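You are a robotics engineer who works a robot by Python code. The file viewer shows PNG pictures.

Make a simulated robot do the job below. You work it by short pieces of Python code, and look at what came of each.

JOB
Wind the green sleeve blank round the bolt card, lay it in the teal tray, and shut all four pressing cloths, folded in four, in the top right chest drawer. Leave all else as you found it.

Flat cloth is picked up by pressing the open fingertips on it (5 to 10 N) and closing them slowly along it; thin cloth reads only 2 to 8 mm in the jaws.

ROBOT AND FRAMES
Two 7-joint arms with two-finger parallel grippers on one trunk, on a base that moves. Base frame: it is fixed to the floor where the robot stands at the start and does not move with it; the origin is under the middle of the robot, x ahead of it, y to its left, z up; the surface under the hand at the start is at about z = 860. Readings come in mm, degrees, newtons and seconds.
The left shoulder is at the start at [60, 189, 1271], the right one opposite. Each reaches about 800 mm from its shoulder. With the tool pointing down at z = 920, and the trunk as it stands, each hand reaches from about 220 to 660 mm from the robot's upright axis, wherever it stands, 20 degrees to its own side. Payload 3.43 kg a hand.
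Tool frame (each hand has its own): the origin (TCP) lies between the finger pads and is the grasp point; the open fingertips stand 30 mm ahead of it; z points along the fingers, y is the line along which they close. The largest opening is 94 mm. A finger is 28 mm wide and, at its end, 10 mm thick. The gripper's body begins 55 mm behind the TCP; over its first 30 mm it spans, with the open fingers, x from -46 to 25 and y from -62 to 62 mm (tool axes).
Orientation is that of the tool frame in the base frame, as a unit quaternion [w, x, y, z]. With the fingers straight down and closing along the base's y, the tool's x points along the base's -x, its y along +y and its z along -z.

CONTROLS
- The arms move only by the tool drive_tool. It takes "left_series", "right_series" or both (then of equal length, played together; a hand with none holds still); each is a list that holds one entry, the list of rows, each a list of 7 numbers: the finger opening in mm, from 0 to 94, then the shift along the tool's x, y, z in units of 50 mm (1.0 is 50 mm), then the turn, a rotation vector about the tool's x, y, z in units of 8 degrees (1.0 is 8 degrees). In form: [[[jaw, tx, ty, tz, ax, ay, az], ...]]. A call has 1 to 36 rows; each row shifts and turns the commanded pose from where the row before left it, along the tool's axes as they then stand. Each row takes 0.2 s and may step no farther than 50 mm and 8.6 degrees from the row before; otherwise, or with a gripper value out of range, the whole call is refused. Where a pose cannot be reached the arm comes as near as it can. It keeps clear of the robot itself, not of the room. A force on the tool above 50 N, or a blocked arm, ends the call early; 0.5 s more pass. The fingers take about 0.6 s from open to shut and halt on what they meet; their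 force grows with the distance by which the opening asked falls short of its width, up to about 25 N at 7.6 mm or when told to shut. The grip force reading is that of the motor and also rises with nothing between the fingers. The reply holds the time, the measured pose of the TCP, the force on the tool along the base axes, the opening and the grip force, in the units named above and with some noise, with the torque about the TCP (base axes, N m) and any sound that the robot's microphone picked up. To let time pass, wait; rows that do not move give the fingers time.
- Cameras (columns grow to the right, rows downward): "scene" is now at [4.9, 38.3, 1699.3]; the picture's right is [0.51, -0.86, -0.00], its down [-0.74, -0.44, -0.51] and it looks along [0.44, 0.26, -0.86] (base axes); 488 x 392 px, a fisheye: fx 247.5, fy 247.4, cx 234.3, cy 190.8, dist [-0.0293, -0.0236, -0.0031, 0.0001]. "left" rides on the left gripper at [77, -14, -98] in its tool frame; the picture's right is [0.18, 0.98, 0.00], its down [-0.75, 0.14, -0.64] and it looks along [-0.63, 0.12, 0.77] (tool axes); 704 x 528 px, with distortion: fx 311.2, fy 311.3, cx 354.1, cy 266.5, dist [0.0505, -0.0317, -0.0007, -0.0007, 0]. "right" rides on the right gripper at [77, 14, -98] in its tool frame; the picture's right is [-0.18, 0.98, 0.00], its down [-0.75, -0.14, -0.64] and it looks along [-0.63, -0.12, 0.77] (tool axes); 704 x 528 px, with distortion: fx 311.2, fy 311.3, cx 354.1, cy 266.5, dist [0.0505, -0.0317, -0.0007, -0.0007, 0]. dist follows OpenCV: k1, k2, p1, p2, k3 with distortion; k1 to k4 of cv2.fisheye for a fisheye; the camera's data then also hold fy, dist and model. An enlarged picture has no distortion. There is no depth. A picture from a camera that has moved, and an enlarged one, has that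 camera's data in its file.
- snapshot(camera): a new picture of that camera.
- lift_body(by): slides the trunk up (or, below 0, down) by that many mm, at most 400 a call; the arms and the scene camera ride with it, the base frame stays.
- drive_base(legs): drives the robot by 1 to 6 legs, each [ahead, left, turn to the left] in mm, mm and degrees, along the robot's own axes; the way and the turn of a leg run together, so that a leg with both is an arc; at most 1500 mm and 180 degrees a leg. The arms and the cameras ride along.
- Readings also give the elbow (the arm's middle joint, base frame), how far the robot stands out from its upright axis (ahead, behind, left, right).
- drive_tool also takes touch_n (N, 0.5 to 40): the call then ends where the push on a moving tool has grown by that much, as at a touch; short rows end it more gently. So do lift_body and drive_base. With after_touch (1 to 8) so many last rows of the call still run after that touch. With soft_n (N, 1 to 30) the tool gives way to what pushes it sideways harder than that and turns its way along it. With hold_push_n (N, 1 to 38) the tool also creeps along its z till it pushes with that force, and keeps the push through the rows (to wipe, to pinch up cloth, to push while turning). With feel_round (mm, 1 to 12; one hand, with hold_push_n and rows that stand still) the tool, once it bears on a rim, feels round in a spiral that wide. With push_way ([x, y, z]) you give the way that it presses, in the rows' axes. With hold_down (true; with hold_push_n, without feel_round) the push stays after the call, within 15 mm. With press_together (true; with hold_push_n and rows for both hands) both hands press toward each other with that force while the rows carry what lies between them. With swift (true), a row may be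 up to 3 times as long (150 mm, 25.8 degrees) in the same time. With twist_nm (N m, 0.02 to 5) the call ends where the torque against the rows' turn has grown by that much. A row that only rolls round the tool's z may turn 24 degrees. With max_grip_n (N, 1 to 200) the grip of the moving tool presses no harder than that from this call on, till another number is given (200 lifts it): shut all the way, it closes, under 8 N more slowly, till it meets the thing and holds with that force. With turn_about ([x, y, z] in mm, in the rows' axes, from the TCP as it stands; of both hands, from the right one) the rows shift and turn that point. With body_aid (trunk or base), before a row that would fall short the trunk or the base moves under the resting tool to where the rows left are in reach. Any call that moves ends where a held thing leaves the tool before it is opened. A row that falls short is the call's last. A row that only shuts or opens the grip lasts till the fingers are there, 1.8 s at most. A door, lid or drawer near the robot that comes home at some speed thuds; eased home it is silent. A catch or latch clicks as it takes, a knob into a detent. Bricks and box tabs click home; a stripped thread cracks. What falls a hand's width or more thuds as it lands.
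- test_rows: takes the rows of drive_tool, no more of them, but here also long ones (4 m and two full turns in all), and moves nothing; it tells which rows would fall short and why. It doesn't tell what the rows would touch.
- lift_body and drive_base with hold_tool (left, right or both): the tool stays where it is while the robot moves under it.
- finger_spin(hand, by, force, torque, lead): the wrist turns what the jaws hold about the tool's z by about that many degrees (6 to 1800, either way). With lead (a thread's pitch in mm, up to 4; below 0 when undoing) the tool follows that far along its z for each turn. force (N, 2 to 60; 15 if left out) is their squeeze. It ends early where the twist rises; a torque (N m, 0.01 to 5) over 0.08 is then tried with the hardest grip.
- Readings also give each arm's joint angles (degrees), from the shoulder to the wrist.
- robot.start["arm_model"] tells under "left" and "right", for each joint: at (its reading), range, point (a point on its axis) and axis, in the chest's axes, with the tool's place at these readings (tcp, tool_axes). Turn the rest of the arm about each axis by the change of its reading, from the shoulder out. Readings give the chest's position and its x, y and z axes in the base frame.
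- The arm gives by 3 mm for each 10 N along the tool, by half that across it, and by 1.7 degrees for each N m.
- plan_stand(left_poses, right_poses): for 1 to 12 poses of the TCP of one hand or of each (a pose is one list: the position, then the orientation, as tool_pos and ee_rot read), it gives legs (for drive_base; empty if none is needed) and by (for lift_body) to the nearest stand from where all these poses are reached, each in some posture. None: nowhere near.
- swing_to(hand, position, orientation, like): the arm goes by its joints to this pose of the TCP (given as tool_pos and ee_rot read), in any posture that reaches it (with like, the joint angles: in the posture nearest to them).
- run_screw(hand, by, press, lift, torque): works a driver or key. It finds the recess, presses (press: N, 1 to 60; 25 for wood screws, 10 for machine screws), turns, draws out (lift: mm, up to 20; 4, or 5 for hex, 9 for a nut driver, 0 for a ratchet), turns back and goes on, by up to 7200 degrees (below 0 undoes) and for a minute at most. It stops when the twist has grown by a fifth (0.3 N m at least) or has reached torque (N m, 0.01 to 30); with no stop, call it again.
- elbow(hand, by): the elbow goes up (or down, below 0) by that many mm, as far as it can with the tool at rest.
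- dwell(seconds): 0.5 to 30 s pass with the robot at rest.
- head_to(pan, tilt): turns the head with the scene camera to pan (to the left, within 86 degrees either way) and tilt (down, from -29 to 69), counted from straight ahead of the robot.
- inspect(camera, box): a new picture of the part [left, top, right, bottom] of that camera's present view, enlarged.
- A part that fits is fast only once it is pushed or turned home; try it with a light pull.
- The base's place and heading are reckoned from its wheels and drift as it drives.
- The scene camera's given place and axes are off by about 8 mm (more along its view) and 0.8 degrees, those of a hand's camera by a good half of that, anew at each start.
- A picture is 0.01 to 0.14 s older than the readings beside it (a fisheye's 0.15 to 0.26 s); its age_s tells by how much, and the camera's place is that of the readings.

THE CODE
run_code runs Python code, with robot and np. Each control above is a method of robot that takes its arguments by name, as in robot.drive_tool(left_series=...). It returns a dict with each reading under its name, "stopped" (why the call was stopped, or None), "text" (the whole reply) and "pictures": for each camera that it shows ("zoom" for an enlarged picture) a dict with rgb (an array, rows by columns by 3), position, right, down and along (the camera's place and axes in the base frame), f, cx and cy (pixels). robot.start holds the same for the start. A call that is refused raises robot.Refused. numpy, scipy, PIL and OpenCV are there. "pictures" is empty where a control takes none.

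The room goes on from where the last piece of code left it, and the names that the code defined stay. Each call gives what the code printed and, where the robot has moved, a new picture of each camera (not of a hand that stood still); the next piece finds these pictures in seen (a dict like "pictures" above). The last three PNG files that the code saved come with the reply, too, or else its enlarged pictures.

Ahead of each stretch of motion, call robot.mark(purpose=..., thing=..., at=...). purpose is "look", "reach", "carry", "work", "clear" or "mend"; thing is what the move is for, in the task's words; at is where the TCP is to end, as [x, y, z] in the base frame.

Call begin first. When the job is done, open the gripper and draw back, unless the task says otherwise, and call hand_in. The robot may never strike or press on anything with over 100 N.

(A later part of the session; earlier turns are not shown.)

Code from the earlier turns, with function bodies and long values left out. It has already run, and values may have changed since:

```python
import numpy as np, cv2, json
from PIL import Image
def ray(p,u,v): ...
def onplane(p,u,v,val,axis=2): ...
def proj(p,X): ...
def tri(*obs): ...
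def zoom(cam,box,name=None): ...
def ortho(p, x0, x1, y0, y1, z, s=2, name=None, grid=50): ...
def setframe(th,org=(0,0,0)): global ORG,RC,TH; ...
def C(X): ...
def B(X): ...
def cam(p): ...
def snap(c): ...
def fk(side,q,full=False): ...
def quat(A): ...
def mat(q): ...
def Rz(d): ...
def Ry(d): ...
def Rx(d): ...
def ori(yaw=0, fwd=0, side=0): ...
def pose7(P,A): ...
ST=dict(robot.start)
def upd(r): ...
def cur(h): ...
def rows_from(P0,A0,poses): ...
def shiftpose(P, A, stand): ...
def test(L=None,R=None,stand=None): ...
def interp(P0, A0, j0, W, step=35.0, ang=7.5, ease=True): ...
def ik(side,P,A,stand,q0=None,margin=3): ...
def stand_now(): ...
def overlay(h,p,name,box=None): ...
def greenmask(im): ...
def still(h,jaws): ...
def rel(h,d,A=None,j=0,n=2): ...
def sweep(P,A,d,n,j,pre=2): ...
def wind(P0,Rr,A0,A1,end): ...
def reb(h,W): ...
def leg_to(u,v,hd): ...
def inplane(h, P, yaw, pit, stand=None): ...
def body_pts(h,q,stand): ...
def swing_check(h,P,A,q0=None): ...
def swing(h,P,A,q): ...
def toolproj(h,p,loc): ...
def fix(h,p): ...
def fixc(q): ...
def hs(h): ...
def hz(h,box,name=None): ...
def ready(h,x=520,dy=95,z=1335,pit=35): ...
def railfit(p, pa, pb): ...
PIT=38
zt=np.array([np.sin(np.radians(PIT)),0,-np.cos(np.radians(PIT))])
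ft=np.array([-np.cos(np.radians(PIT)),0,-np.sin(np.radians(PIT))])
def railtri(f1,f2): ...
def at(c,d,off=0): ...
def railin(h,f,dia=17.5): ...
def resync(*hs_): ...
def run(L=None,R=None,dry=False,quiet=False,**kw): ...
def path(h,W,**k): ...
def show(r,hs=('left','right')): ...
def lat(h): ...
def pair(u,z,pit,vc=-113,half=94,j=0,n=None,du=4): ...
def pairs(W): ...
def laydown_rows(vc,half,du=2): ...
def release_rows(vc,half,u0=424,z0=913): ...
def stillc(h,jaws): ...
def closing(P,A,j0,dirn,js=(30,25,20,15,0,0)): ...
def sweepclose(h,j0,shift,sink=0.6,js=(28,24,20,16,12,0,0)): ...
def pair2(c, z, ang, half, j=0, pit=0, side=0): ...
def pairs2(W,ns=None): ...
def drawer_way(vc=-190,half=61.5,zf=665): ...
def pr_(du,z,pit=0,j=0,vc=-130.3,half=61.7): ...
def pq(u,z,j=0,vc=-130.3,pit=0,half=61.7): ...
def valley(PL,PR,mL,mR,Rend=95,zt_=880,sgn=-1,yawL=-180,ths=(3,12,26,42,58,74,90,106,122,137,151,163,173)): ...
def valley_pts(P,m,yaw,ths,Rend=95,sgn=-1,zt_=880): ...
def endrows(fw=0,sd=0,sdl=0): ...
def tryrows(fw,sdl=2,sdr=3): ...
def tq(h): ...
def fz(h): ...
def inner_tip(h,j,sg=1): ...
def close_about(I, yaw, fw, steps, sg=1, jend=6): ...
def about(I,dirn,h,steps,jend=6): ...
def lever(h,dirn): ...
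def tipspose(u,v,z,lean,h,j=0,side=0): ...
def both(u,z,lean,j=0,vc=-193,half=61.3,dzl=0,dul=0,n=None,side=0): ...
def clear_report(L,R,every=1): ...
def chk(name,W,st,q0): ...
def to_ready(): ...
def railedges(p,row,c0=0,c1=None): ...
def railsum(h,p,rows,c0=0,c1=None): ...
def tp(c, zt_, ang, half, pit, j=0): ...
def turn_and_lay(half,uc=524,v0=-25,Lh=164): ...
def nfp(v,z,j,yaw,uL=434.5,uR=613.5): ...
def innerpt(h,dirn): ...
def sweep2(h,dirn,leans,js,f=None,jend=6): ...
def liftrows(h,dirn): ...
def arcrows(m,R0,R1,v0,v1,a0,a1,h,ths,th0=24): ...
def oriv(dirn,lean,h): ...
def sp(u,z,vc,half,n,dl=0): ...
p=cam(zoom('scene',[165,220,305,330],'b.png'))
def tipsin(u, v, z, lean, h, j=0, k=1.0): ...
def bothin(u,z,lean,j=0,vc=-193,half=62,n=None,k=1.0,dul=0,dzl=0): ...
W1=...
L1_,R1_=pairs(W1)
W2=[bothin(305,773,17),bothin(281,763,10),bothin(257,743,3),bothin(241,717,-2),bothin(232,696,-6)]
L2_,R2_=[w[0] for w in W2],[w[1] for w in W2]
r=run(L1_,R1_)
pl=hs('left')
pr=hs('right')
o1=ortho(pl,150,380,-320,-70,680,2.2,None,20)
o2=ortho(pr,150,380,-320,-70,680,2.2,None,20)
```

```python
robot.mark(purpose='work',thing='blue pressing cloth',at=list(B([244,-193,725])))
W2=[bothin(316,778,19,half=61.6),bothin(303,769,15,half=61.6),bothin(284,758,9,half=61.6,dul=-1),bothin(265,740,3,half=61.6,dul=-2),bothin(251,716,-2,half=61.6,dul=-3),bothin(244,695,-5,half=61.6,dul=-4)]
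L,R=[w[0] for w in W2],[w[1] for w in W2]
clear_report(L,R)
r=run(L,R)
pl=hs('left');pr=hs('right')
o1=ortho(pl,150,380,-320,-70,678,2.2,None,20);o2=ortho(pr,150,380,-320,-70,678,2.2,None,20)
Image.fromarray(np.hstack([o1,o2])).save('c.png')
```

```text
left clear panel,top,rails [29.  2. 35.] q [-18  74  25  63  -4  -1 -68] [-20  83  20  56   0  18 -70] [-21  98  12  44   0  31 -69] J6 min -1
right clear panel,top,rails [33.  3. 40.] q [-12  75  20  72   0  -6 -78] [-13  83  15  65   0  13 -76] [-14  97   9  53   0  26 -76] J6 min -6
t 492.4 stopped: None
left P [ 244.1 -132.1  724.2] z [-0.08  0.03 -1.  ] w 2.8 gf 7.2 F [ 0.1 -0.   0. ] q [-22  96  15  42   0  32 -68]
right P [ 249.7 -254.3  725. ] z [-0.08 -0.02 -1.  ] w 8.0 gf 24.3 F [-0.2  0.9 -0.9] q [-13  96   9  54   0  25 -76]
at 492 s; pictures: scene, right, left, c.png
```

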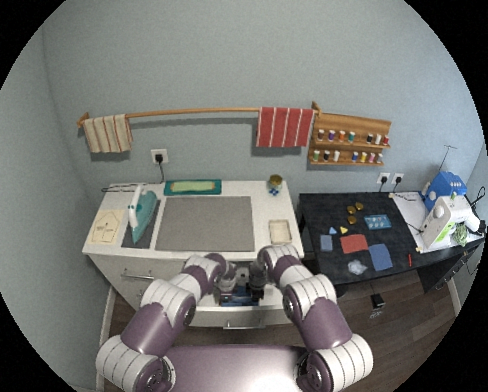

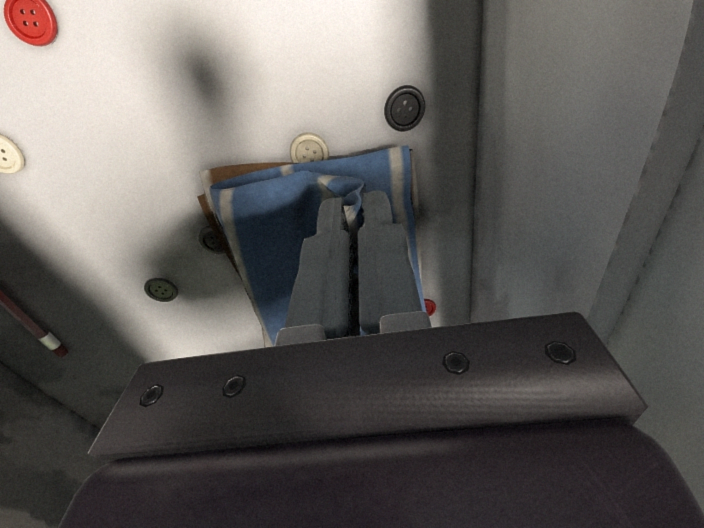

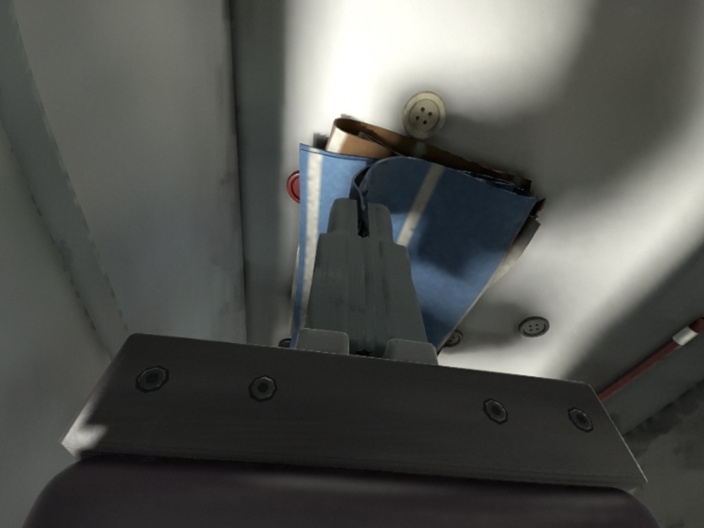

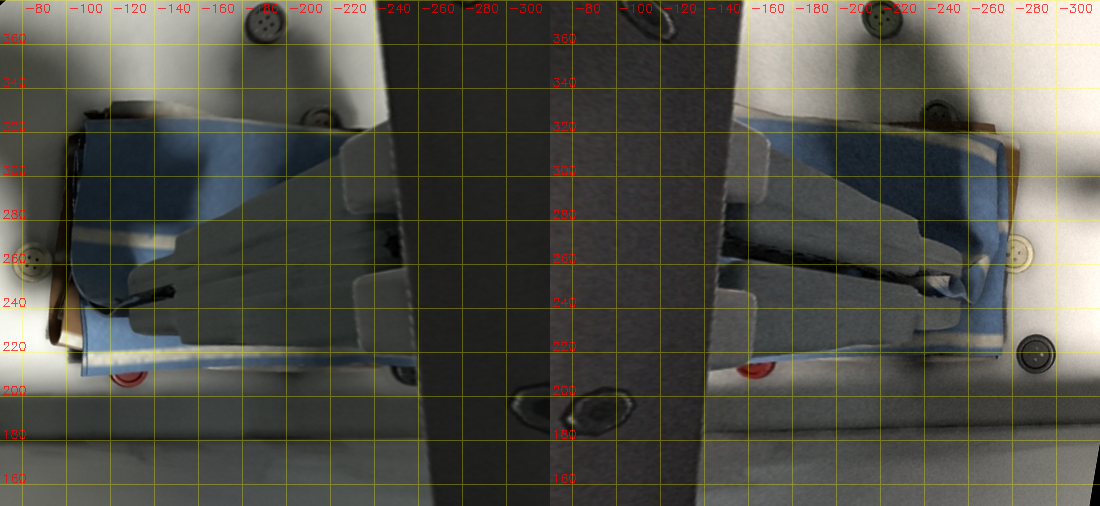

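```python
robot.mark(purpose='clear',thing='blue pressing cloth',at=list(B([250,-193,860])))
S=[bothin(243,685,-5,15,half=61.6,dul=-3),bothin(233,681,-6,15,half=61.6,dul=-3),bothin(222,681,-8,15,half=61.6,dul=-2),bothin(216,683,-10,15,half=61.6),bothin(215,705,-10,18,half=61.6),bothin(226,742,-7,22,half=61.6),bothin(242,785,-3,26,half=61.6),bothin(250,828,0,30,half=61.6)]
L,R=[w[0] for w in S],[w[1] for w in S]
clear_report(L,R)
t=run(L,R,dry=True)
```

```text
left clear panel,top,rails [11. 40. 35.] q [-22 100  13  39   0  33 -69] [-23  94  15  45   0  35 -68] [-21  64  25  69   0  22 -69] J6 min 22
right clear panel,top,rails [12. 36. 40.] q [-14  99   8  51   0  27 -76] [-15  94  10  57   0  29 -75] [-14  67  16  81   0  16 -76] J6 min 16
8 rows: every row is in reach
at 492 s; pictures: scene
```

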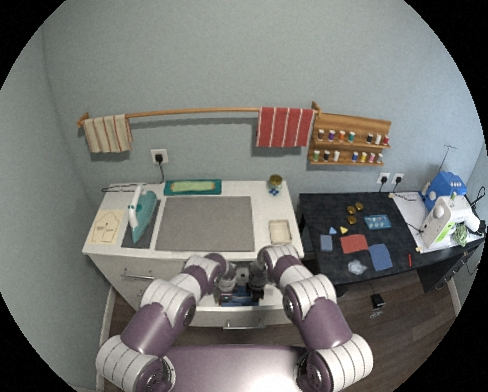

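```python
Image.fromarray(np.hstack([pl['rgb'][:400,:360],pr['rgb'][:400,344:]])).resize((1440,800)).save('a.png')
for nm,p_,px in(('L junction',pl,(246,330)),('L junction',pl,(232,50)),('L edge',pl,(128,333)),('L edge',pl,(20,110)),('L edge2',pl,(62,300)),('R junction',pr,(470,310)),('R edge',pr,(590,325)),('R edge',pr,(690,30))):
    print(nm,px,'on floor',onplane(p_,*px,662).round(),'on u=175',onplane(p_,*px,175,0).round())
```

```text
L junction (246, 330) on floor [ 175. -268.  662.] on u=175 [ 175. -268.  662.]
L junction (232, 50) on floor [174. -79. 662.] on u=175 [175. -79. 665.]
L edge (128, 333) on floor [  76. -299.  662.] on u=175 [ 175. -151.  762.]
L edge (20, 110) on floor [  62. -126.  662.] on u=175 [175. -83. 767.]
L edge2 (62, 300) on floor [  32. -271.  662.] on u=175 [ 175. -123.  776.]
R junction (470, 310) on floor [ 177. -134.  662.] on u=175 [ 175. -128.  657.]
R edge (590, 325) on floor [ 75. -89. 662.] on u=175 [ 175. -227.  758.]
R edge (690, 30) on floor [  83. -295.  662.] on u=175 [ 175. -313.  754.]
at 492 s; pictures: a.png
```

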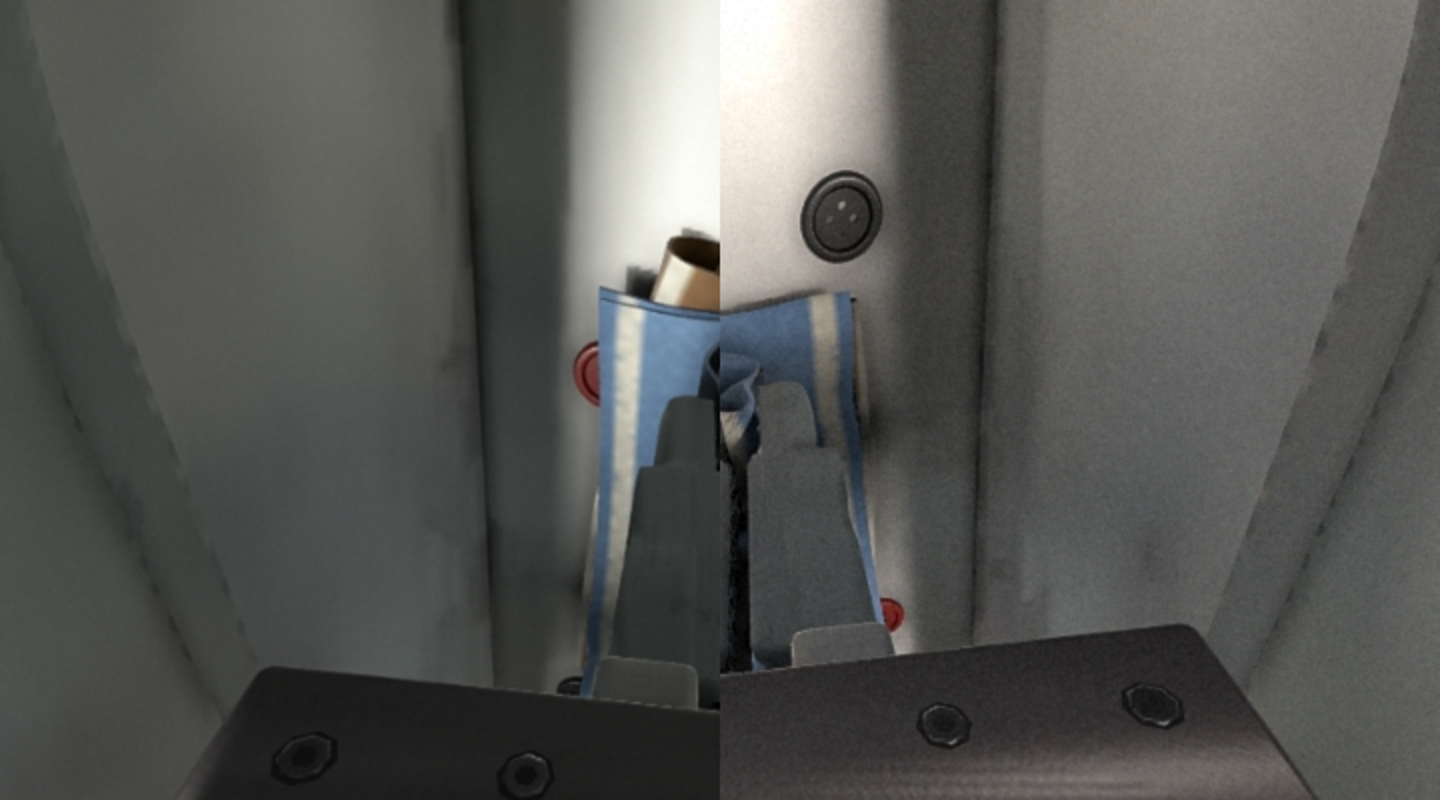

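```python
def wall_clear(W):
    m=999
    for P,A,j in W:
        pts=np.array([[x,y,zz] for x in(-46,25) for y in(-62,62) for zz in(-55,-70,-85)]+[[x,y,zz] for x in(-14,14) for y in(-j/2-24,j/2+24) for zz in(-50,-30)]+[[x,y,30] for x in(-14,14) for y in(-j/2-10,j/2+10)])
        X=P+pts@A.T;m=min(m,np.min(np.hypot(np.maximum(X[:,0]-176,0),np.maximum(X[:,2]-762,0))))
    return round(m,1)
kw=dict(half=61.6,k=0.5)
S=[bothin(243,686,-6,15,**kw),bothin(234,682,-10,15,**kw),bothin(225,682,-15,15,**kw),bothin(219,684,-19,15,**kw),bothin(218,706,-16,18,**kw),bothin(227,742,-10,22,**kw),bothin(242,785,-4,26,**kw),bothin(250,828,0,30,**kw)]
L,R=[w[0] for w in S],[w[1] for w in S]
clear_report(L,R);print(wall_clear(L),wall_clear(R))
t=run(L,R,dry=True)
if 'every row' in t and min(wall_clear(L),wall_clear(R))>5:
    r=run(L,R)
    pl=hs('left');pr=hs('right')
    o1=ortho(pl,150,380,-320,-70,680,2.2,None,20);o2=ortho(pr,150,380,-320,-70,680,2.2,None,20)
    Image.fromarray(np.hstack([o1,o2])).save('c.png')
```

```text
left clear panel,top,rails [24. 14. 33.] q [-21 102  11  37   2  36 -71] [-21 111 -11  48   4  47 -72] [-21  78  -4  88   0  18 -69] J6 min 18
right clear panel,top,rails [24. 13. 39.] q [-13 100   7  50   1  29 -77] [-14 107  -9  57   3  41 -78] [-14  76  -3  93   0  14 -76] J6 min 14
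17.1 17.6
8 rows: left hand would fall short: row 3, 4 (row 3: the arm would meet the robot's body; short by 3.0 mm and 3.0 degrees; another posture of the arm reaches the last pose; with body_aid the robot looks for a place from which the rows are in reach)
at 492 s; pictures: scene
```

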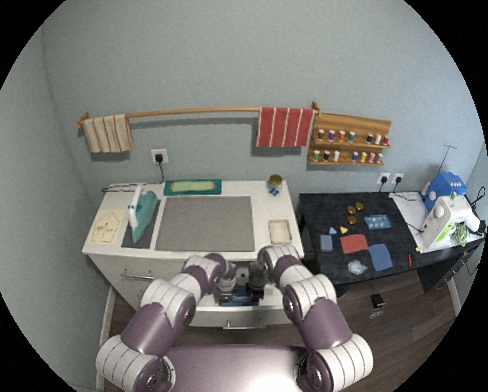

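```python
S=[bothin(243,686,-6,15,**kw),bothin(234,682.5,-8,15,**kw),bothin(226,682.5,-10,15,**kw),bothin(220,684,-12,15,**kw),bothin(219,706,-11,18,**kw),bothin(228,742,-8,22,**kw),bothin(242,785,-3,26,**kw),bothin(250,828,0,30,**kw)]
L,R=[w[0] for w in S],[w[1] for w in S]
clear_report(L,R);print([wall_clear([w]) for w in L],[wall_clear([w]) for w in R])
t=run(L,R,dry=True)
```

```text
left clear panel,top,rails [18. 33. 33.] q [-21 102  11  37   2  36 -71] [-22  96  14  43   3  38 -72] [-21  64  25  69   0  22 -69] J6 min 22
right clear panel,top,rails [18. 33. 39.] q [-13 100   7  50   1  29 -77] [-14  95   9  56   2  31 -78] [-14  67  16  81   0  16 -76] J6 min 16
[np.float64(19.8), np.float64(14.5), np.float64(13.7), np.float64(16.0), np.float64(23.4), np.float64(31.2), np.float64(49.3), np.float64(82.2)] [np.float64(20.1), np.float64(14.9), np.float64(14.3), np.float64(16.7), np.float64(23.6), np.float64(31.2), np.float64(49.3), np.float64(82.2)]
8 rows: every row is in reach
at 492 s; pictures: scene
```

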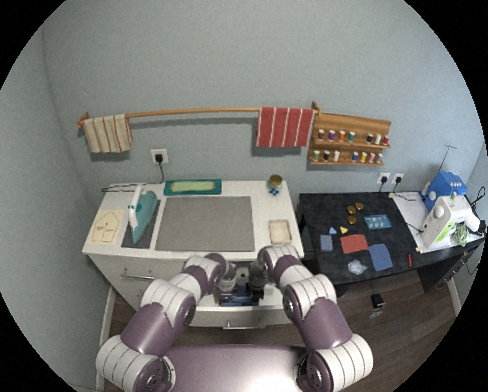

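```python
r=run(L,R)
pl=hs('left');pr=hs('right')
o1=ortho(pl,150,380,-320,-70,680,2.2,None,20);o2=ortho(pr,150,380,-320,-70,680,2.2,None,20)
Image.fromarray(np.hstack([o1,o2])).save('c.png')
p=cam(zoom('scene',[205,270,275,320],'b.png'))
```

```text
t 495.3 stopped: None
left P [ 251.7 -131.2  857.1] z [-0. -0. -1.] w 30.0 gf 0.0 F [0.1 0.2 0.1] q [-22  63  27  68   0  22 -69]
right P [ 248.2 -253.9  857.3] z [-0. -0. -1.] w 30.0 gf 0.0 F [-0.6  0.3 -0.7] q [-14  65  18  81   0  16 -76]
at 495 s; pictures: scene, right, left, c.png, b.png
```

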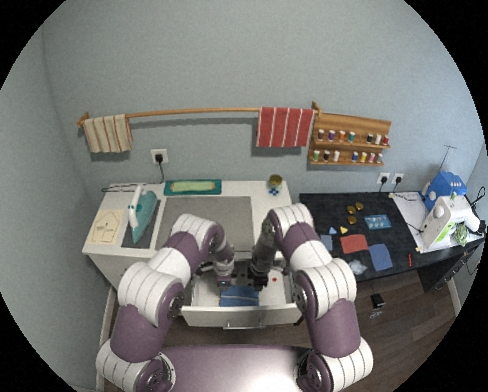

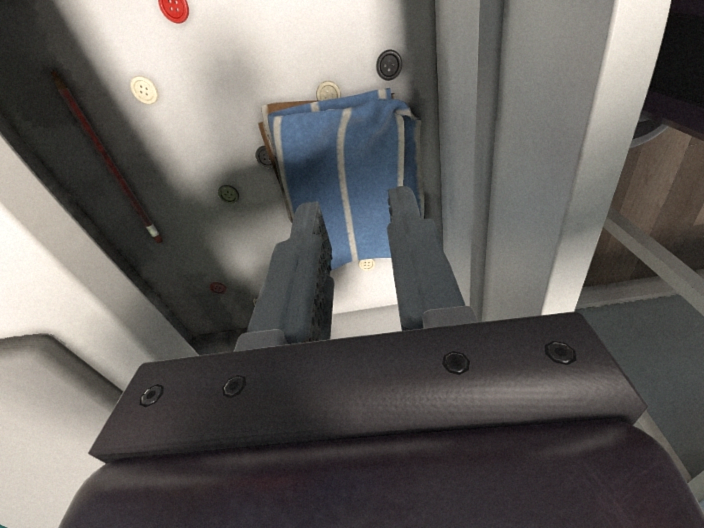

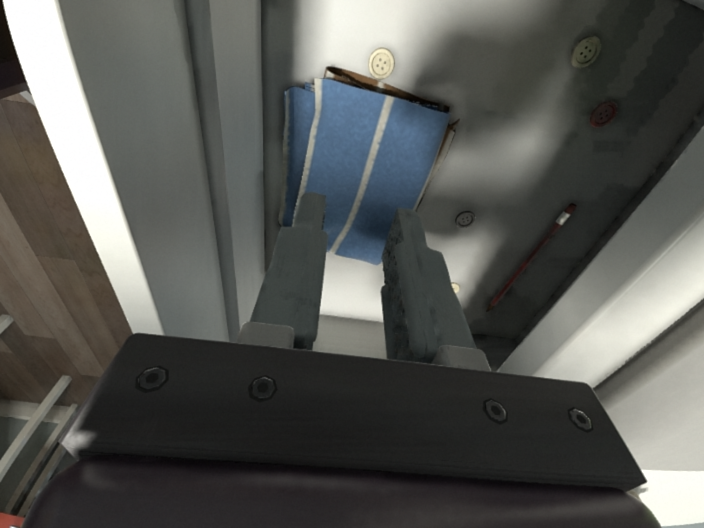

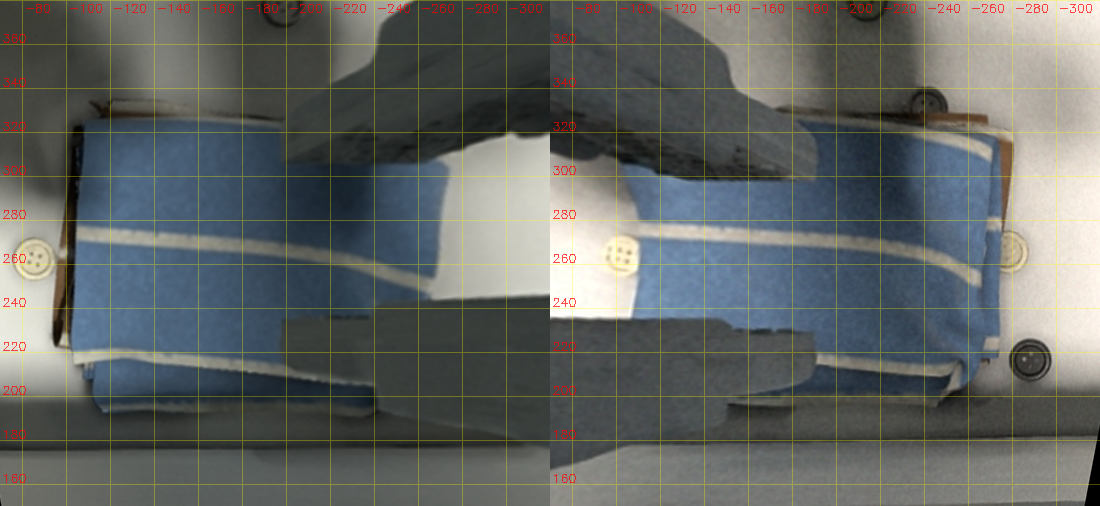

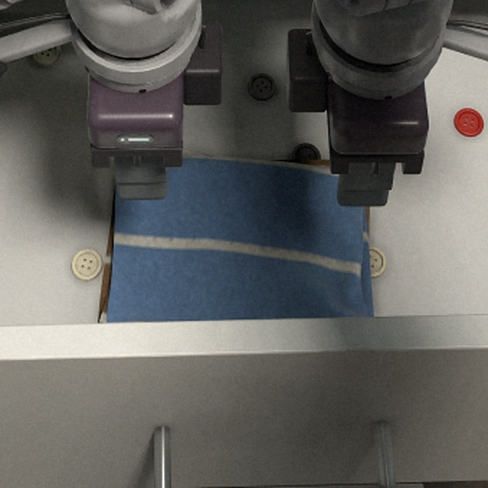

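```python
print(stand_now()); 
for h in('left','right'): print(h,cur(h)[0].round(1),ST[h+'_width'])
```

```text
(np.float64(-213.9), np.float64(-166.5), np.float64(0.3), 1263.4)
left [ 251.7 -131.2  857.1] 30.0
right [ 248.2 -253.9  857.3] 30.0
at 495 s; pictures: none, as the robot has not moved
```

```python
L,R=to_ready();run(L,R,dry=True)
p=snap('scene');Image.fromarray(p['rgb']).resize((976,784),Image.LANCZOS).save('s.png')
print(ST['text'][-900:])
print(leg_to(66,-367,0))
```

```text
14 rows: every row is in reach
rce: [0.1, 0.2, 0.1]
left_torque: [-0.06, 0.01, -0.02]
left_width: 30.0
left_finger_force: 0.0
left_joint angles: [-21.5, 63.1, 26.7, 68.3, 0.4, 21.8, -69.3]
left_elbow: [140.1, -55.0, 1301.9]
right_tool_pos: [295.6, -196.7, 857.3]
right_ee_rot: [0.003, 0.776, -0.631, 0.0]
right_force: [-0.7, 0.2, -0.7]
right_torque: [-0.03, -0.09, 0.0]
right_width: 30.0
right_finger_force: 0.0
right_joint angles: [-13.5, 65.0, 18.2, 81.3, -0.4, 15.7, -75.5]
right_elbow: [199.0, -242.9, 1315.0]
left joints allow a turn about the tool's z of: [100.0, -240.0]
right joints allow a turn about the tool's z of: [240.0, -90.0]
trunk travel left (down, up): [-839.0, 151.0]
robot x, y, heading: [-174.6, -207.3, 12.3]
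stands out: [520.0, 240.0, 270.0, 270.0]
chest position: [-172.1, -204.2, 1263.4]
chest axes: [[0.9765, 0.2156, -0.0025], [-0.2156, 0.9765, 0.0002], [0.0024, 0.0004, 1.0]]
head pan, tilt: [0.1, 42.0]
[279.37445275905196, -201.2323184177955, -0.3]
at 495 s; pictures: scene, s.png
```

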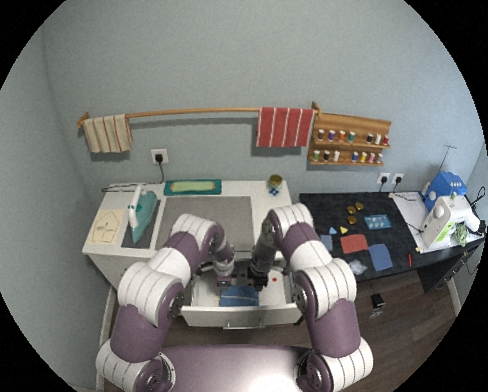

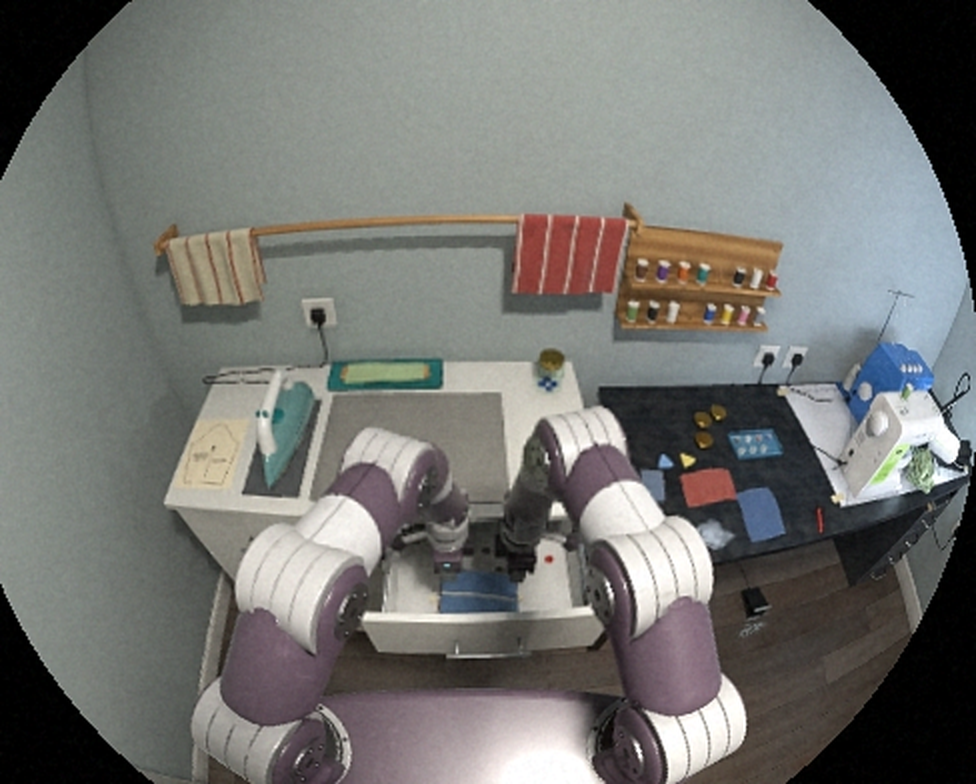

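```python
q=cam(p)
for nm,px,z in (('leg',(298,323),0),('pedal',(377,300),20),('things',(375,314),0),('table front L',(350,280),750),('table front R',(450,258),750),('redL',(260,107.5),1318),('redR',(314,110),1318),('creamL',(84,120),1318),('creamR',(126,114),1318)):
    print(nm,onplane(q,*px,z).round())
z1=zoom('scene',[270,240,400,350],'z1.png')
z2=zoom('scene',[245,95,335,165],'z2.png')
```

```text
leg [ 321. -611.    0.]
pedal [  403. -1299.    20.]
things [  288. -1261.     0.]
table front L [ 282. -692.  750.]
table front R [  280. -1496.   750.]
redL [ 773. -261. 1318.]
redR [ 779. -496. 1318.]
creamL [ 754.  557. 1318.]
creamR [ 758.  319. 1318.]
at 495 s; pictures: z1.png, z2.png
```

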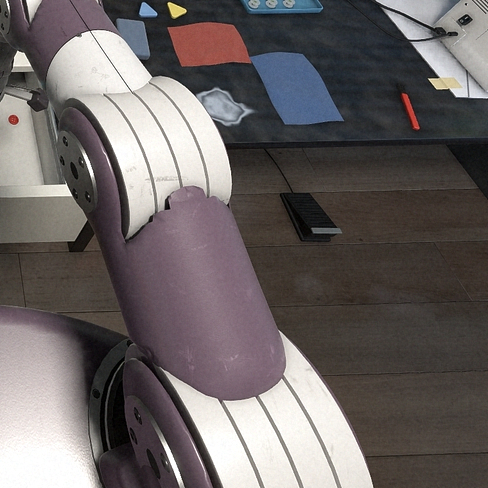

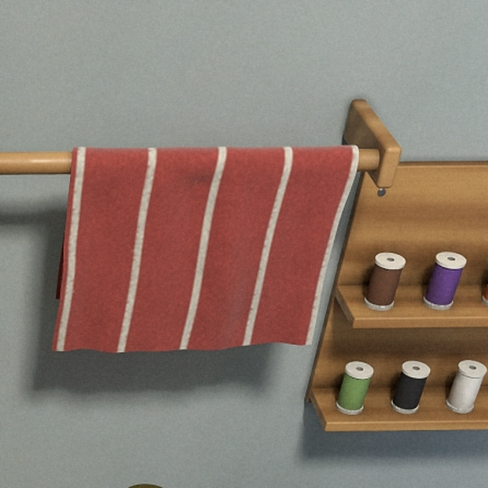

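```python
robot.mark(purpose='reach',thing='red pressing cloth',at=list(B([740,-367,1330])))
L,R=to_ready();r=run(L,R)
print(r['stands out'])
z1=zoom('scene',[255,255,345,345],'z1.png');print(onplane(cam(z1),244,244,0))
```

```text
t 499.1 stopped: None
left P [ 306.8  -67.8 1335.2] z [ 0.57 -0.   -0.82] w 45.0 gf 0.0 F [0.7 0.4 0. ] q [-16   2  18  92 -15  36 -65]
right P [ 305.5 -259.  1336. ] z [ 0.57  0.   -0.82] w 45.0 gf 0.1 F [-1.6 -2.7 -0.2] q [-15   7   5 100 -15  34 -65]
[560.0, 240.0, 270.0, 270.0]
[ 430.83816389 -698.31938324    0.        ]
at 499 s; pictures: scene, right, left, z1.png
```

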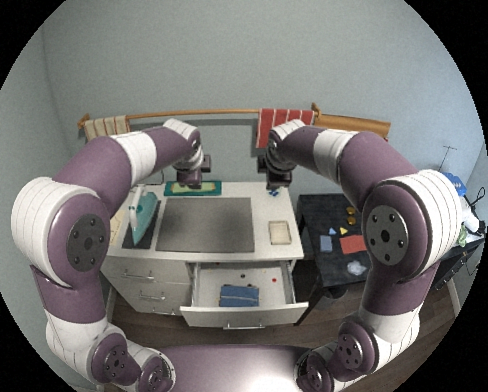

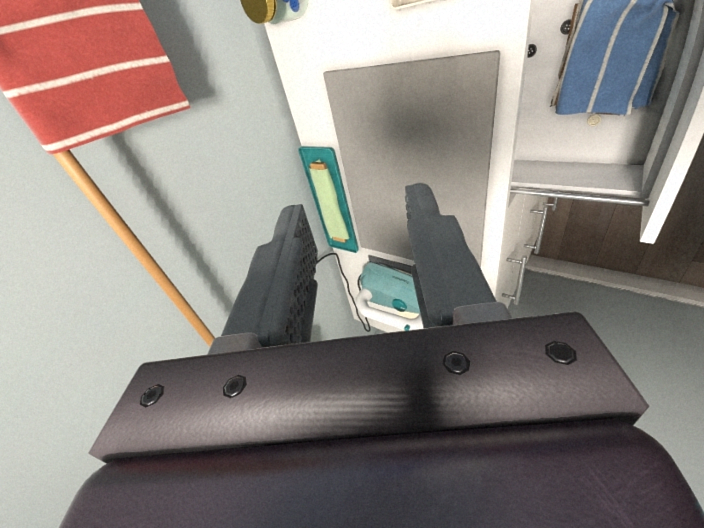

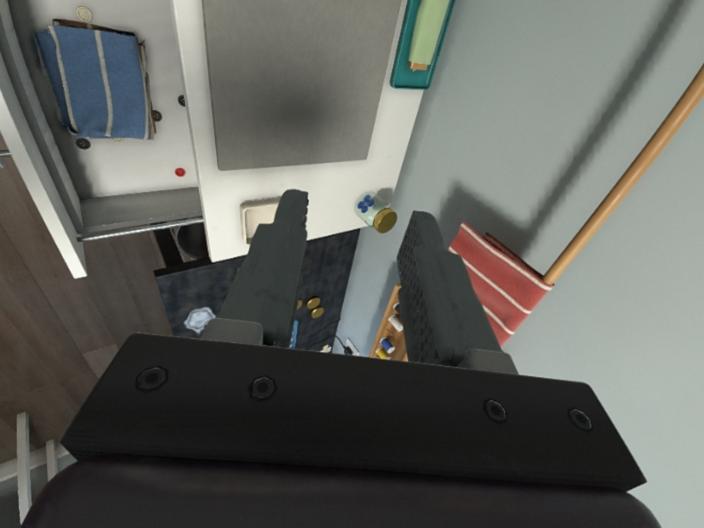

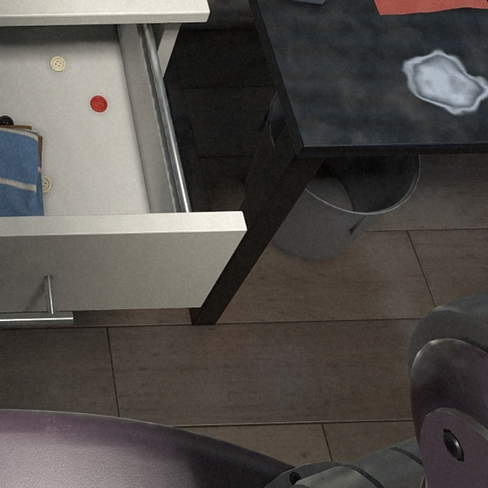

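```python
q=cam(z1)
print('leg foot',onplane(q,192,325,0).round(),onplane(q,215,325,0).round(),'bin',onplane(q,315,262,0).round())
for z in(720,750,780): print(z,onplane(q,303,148,z).round())
st=(66,-285,0,1268)
for stand in [(66,-285,0,1268),(66,-300,0,1268),(66,-260,-8,1268)]:
  for pit in(38,55):
    zz=np.array([np.sin(np.radians(pit)),0,-np.cos(np.radians(pit))])
    for h,v,y in(('left',-273,-90),('right',-461,90)):
        q0=np.array(ST[h+'_joint angles'])
        out=[]
        for P in (np.array([760,v,1311])-zz*10,np.array([660,v,1372]),np.array([615,v,1420])):
            qq,e,ea=ik(h,P,ori(y,pit),stand,q0);out.append((qq.round().astype(int).tolist(),round(e,1)))
        print(stand,pit,h,out[0],out[2])
```

```text
leg foot [ 301. -579.    0.] [ 301. -618.    0.] bin [ 402. -818.    0.]
720 [ 278. -567.  720.]
750 [ 265. -555.  750.]
780 [ 251. -543.  780.]
(66, -285, 0, 1268) 38 left ([-19, 54, -12, 50, -15, 52, -65], np.float64(0.5)) ([-26, 24, -12, 82, -20, 52, -57], np.float64(1.5))
(66, -285, 0, 1268) 38 right ([-2, 41, -3, 61, -1, 43, -88], np.float64(0.0)) ([-2, 11, -1, 86, -2, 46, -87], np.float64(0.0))
(66, -285, 0, 1268) 55 left ([-21, 30, 19, 57, -42, 26, -38], np.float64(0.0)) ([-29, 1, 21, 80, -44, 34, -34], np.float64(0.0))
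(66, -285, 0, 1268) 55 right ([-2, 30, 5, 80, -8, 10, -81], np.float64(0.0)) ([-2, 2, 4, 101, -6, 18, -83], np.float64(0.0))
(66, -300, 0, 1268) 38 left ([-18, 47, 1, 45, -14, 52, -67], np.float64(0.0)) ([-24, 23, -12, 83, -18, 52, -59], np.float64(0.3))
(66, -300, 0, 1268) 38 right ([-3, 42, -3, 61, -3, 43, -85], np.float64(0.0)) ([-4, 11, -1, 86, -4, 46, -84], np.float64(0.0))
(66, -300, 0, 1268) 55 left ([-19, 29, 21, 59, -41, 24, -40], np.float64(0.0)) ([-26, 0, 21, 81, -42, 33, -37], np.float64(0.0))
(66, -300, 0, 1268) 55 right ([-4, 30, 5, 79, -16, 11, -73], np.float64(0.0)) ([-5, 2, 4, 101, -13, 19, -75], np.float64(0.0))
(66, -260, -8, 1268) 38 left ([-14, 41, 4, 51, -18, 49, -61], np.float64(0.0)) ([-21, 21, -12, 87, -22, 52, -52], np.float64(1.5))
(66, -260, -8, 1268) 38 right ([-7, 51, -6, 48, 0, 49, -91], np.float64(0.0)) ([-7, 17, -2, 79, 1, 48, -91], np.float64(0.0))
(66, -260, -8, 1268) 55 left ([-16, 24, 26, 60, -48, 26, -31], np.float64(0.0)) ([-25, -2, 23, 82, -47, 37, -29], np.float64(0.0))
(66, -260, -8, 1268) 55 right ([-7, 36, 3, 71, 2, 14, -92], np.float64(0.0)) ([-7, 6, 4, 95, 2, 20, -92], np.float64(0.0))
at 499 s; pictures: none, as the robot has not moved
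```

```python
robot.mark(purpose='reach',thing='red pressing cloth',at=list(B([740,-367,1330])))
r=upd(robot.drive_base(legs=[leg_to(66,-262,0)]));resync();show(r);print(stand_now())
```

```text
t 501.7 stopped: None
left P [ 589.4 -169.7 1334.3] z [ 0.57 -0.   -0.82] w 45.0 gf 0.0 F [ 0.6  0.4 -0.1] q [-16   2  18  92 -15  36 -65]
right P [ 587.4 -360.9 1335.5] z [ 0.57  0.   -0.82] w 45.0 gf 0.1 F [-1.1 -2.3 -0.3] q [-15   7   5 100 -15  34 -65]
(np.float64(67.8), np.float64(-258.5), np.float64(0.1), 1270.0)
at 502 s; pictures: scene, right, left
```

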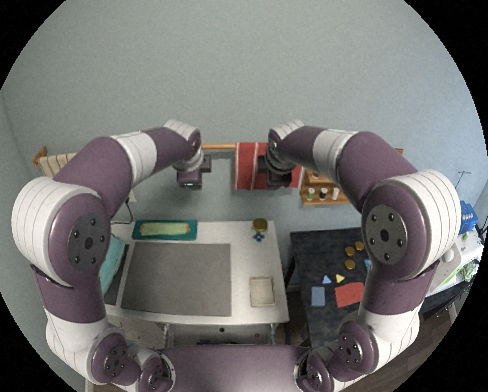

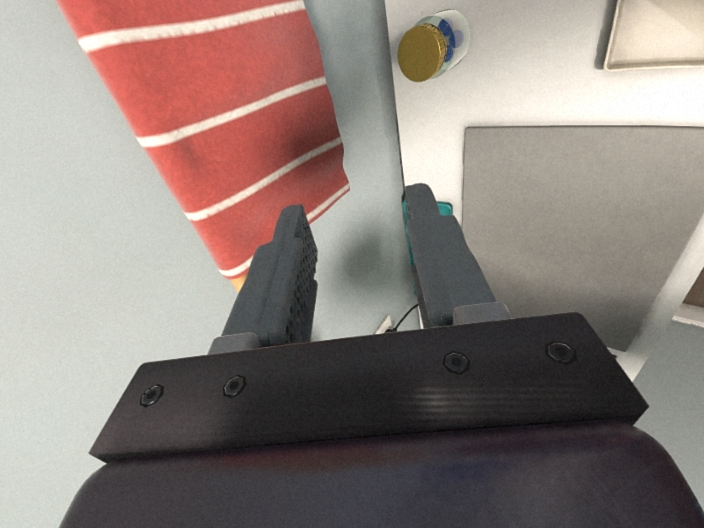

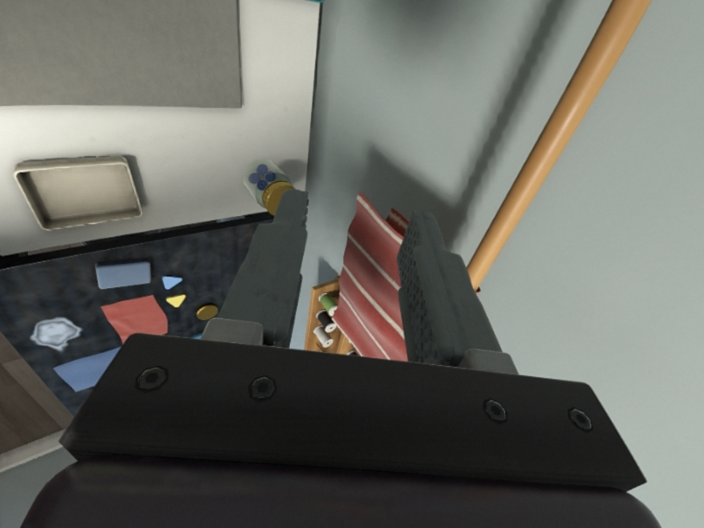

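```python
pl=hz('left',[460,20,680,240],'l.png');fsL=railsum('left',pl,[100,250,400])
pr=hz('right',[190,230,290,330],'r.png')
ps=cam(zoom('scene',[215,125,325,215],'z1.png'))
pl0=hs('left');pr0=hs('right')
print(pl['rgb'].shape,pr['rgb'].shape)
```

```text
left 100 ((np.float64(370.5), 100), (np.float64(458.5), 100)) by dia [ 758.6 -169.7 1312.6] by z: u 762.5 dia 17.8
left 250 ((np.float64(288.5), 250), (np.float64(366.5), 250)) by dia [ 759.4 -169.7 1312.3] by z: u 762.6 dia 17.7
left 400 ((np.float64(206.5), 400), (np.float64(275.5), 400)) by dia [ 757.2 -169.7 1313.3] by z: u 763.1 dia 17.9
(525, 704, 3) (525, 704, 3)
at 502 s; pictures: l.png, r.png, z1.png
```

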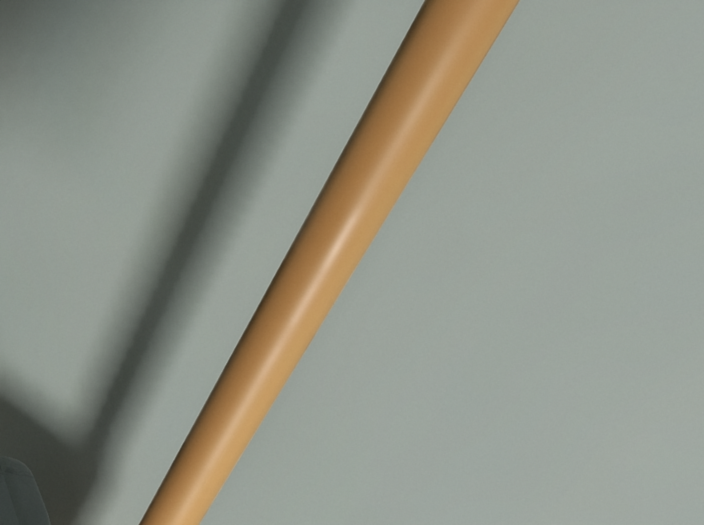

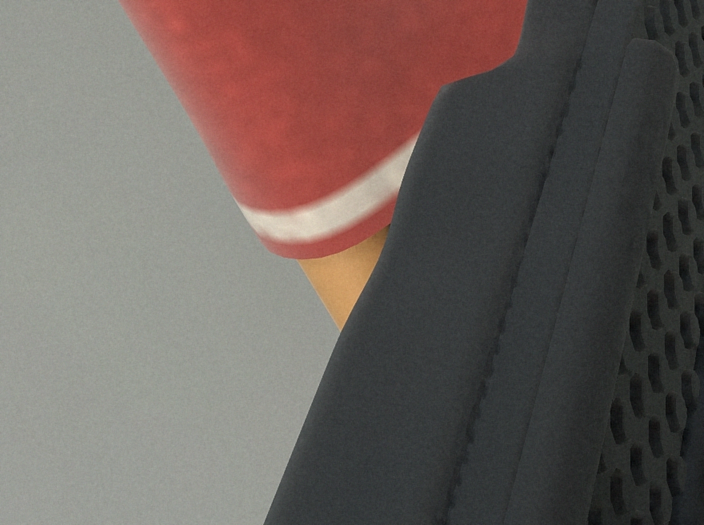

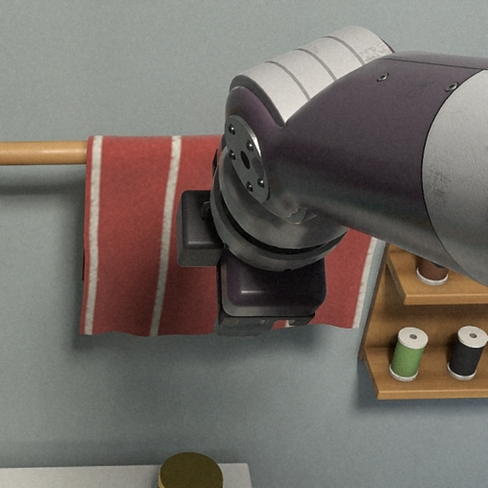

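```python
print('edge R cam',onplane(pr,335,252,756,0).round(1),onplane(pr,300,259,760,0).round(1),onplane(pr,380,232,755,0).round(1))
for px in((100,41),(155,140),(200,214),(235,271)): print(px,onplane(pr0,*px,756,0).round(1))
print('hem R cam',onplane(pr0,349,188,755,0).round(),onplane(pr0,325,80,755,0).round(),onplane(pr0,303,5,755,0).round())
print('L cam front hem',onplane(pl0,359,192,750,0).round(),'back hem',onplane(pl0,392,208,771,0).round(), 'far',onplane(pl0,335,320,750,0).round())
print('scene',onplane(ps,88,150,755,0).round(),onplane(ps,82,333,752,0).round(),onplane(ps,357,327,752,0).round(),onplane(ps,82,280,771,0).round())
hz('left',[330,160,470,300],'l.png')
print(zt,ft)
```

```text
edge R cam [ 756.  -267.4 1317.1] [ 760.  -268.1 1321.4] [ 755.  -265.4 1308.6]
(100, 41) [ 756.  -444.1 1316.5]
(155, 140) [ 756.  -390.7 1317.5]
(200, 214) [ 756.  -334.6 1316.7]
(235, 271) [ 756.  -274.7 1315.5]
hem R cam [ 755. -267. 1141.] [ 755. -383. 1143.] [ 755. -440. 1150.]
L cam front hem [ 750. -263. 1144.] back hem [ 771. -266. 1184.] far [ 750. -494. 1153.]
scene [ 755. -264. 1320.] [ 752. -260. 1141.] [ 752. -493. 1149.] [ 771. -260. 1184.]
[ 0.61566148  0.         -0.78801075] [-0.78801075  0.         -0.61566148]
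at 502 s; pictures: l.png
```

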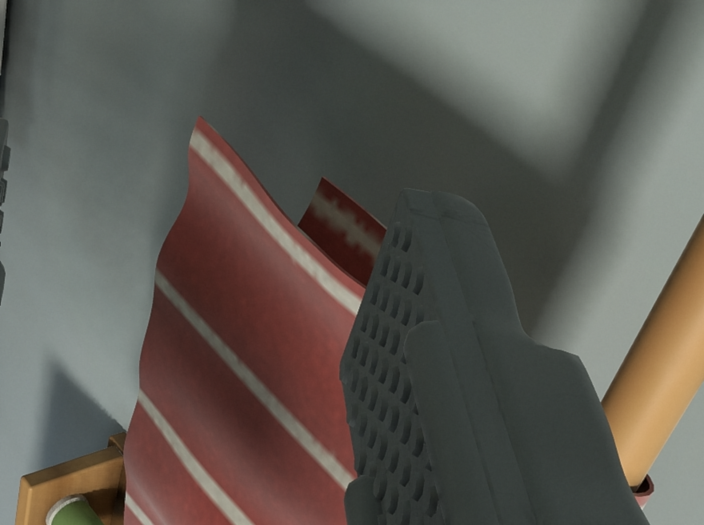

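```python
cL=np.array([761,-288,1311.5]);cR=np.array([765,-477,1311.]);AL=ori(-90,38);AR=ori(90,38)
robot.mark(purpose='reach',thing='red pressing cloth',at=list(B(at(cL,9))))
L=path('left',[([660,-262,1368],ori(-90,37),46,4),(at(cL,-32),AL,46,3)])
R=path('right',[([660,-452,1368],ori(90,37),46,4),(at(cR,-32),AR,46,3)])
run(L,R,dry=True);r=run(L,R)
```

```text
7 rows: left hand would fall short: row 7 (row 7: joint 6 at its end (1 is at the shoulder); short by 13.0 mm and 0.0 degrees; another posture of the arm reaches the last pose; with body_aid the robot looks for a place from which the rows are in reach)
t 504.3 stopped: None
left P [ 711.6 -282.5 1360.6] z [ 0.61 -0.   -0.79] w 45.0 gf 0.1 F [0.7 0.1 0.1] q [-25  40  -1  52 -18  55 -60]
right P [ 727.9 -476.8 1359.5] z [ 0.61 -0.   -0.79] w 45.0 gf 0.1 F [-1.7 -2.2 -0.5] q [  3  31   2  64   2  45 -94]
at 504 s; pictures: scene, right, left
```

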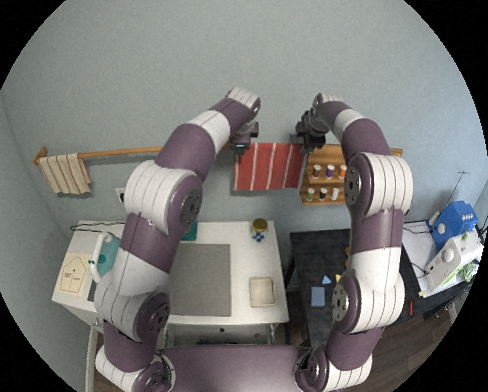

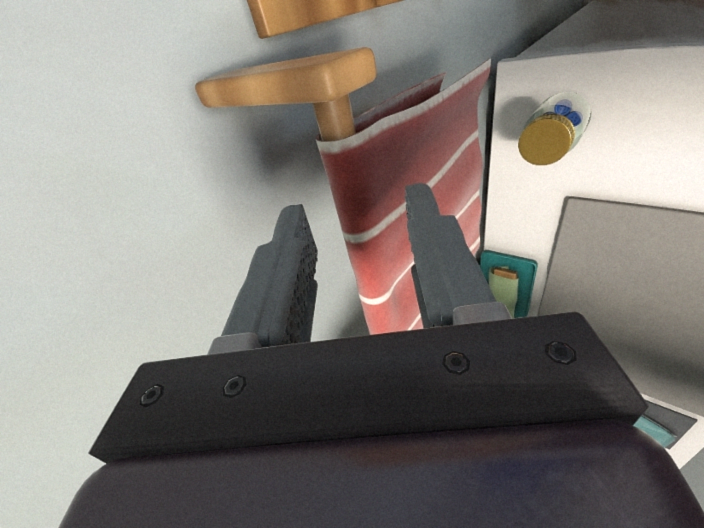

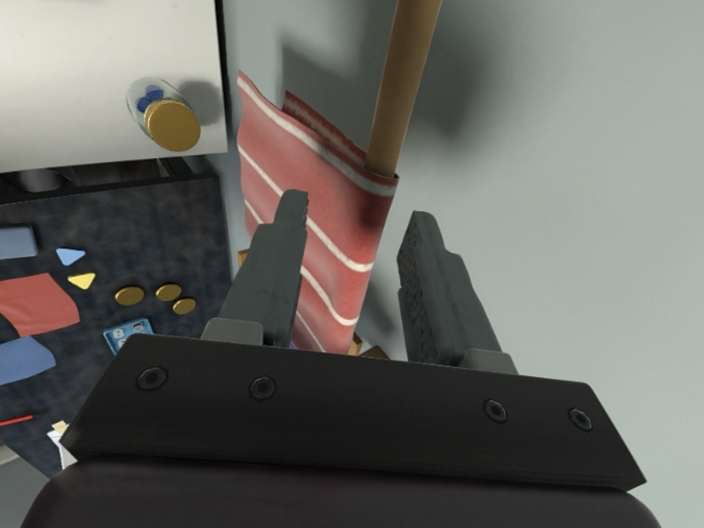

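```python
pl=hz('left',[320,40,480,200],'l.png');fL2=railsum('left',pl,[60,200,330])
pr=hz('right',[295,90,375,170],'r.png')
print([railtri(a,b) for a,b in zip(fsL,fL2)])
def setpit(p):
    global zt,ft,AL,AR,PIT
    PIT=p;a=np.radians(p);zt=np.array([np.sin(a),0,-np.cos(a)]);ft=np.array([-np.cos(a),0,-np.sin(a)]);AL=ori(-90,p);AR=ori(90,p)
for pit in(46,50,54):
    setpit(pit);resync()
    L=path('left',[(at(cL,-28),AL,46,2),(at(cL,22),AL,46,2)]);R=path('right',[(at(cR,-28),AR,46,2),(at(cR,22),AR,46,2)])
    run(L,R,dry=True)
    for h,W in(('left',L),('right',R)): print(pit,ik(h,W[-1][0],W[-1][1],stand_now(),np.array(ST[h+'_joint angles']))[0].round())
```

```text
left 60 ((np.float64(303.5), 60), (np.float64(437.5), 60)) by dia [ 762.8 -282.5 1312.9] by z: u 764.9 dia 17.8
left 200 ((np.float64(-0.5), 200), (np.float64(399.5), 200)) by dia [ 673.3 -282.5 1389.2] by z: u 738.8 dia 51.8
left 330 ((np.float64(-0.5), 330), (np.float64(363.5), 330)) by dia [ 674.1 -282.5 1388.5] by z: u 739.5 dia 51.0
[(array([ 766.6, 1309.4]), np.float64(18.1), np.float64(18.0)), (array([ 727.1, 1325. ]), np.float64(15.1), np.float64(45.7)), (array([ 727.9, 1324.8]), np.float64(15.3), np.float64(45.1))]
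4 rows: every row is in reach
46 [-24.  46.   2.  50. -26.  42. -52.]
46 [  4.  34.   7.  66.   5.  28. -97.]
4 rows: every row is in reach
50 [-25.  42.   6.  54. -33.  36. -45.]
50 [   4.   31.    9.   70.    8.   20. -100.]
4 rows: every row is in reach
54 [-25.  38.  12.  55. -42.  31. -37.]
54 [   4.   28.   13.   72.   13.   13. -104.]
at 504 s; pictures: scene, l.png, r.png
```

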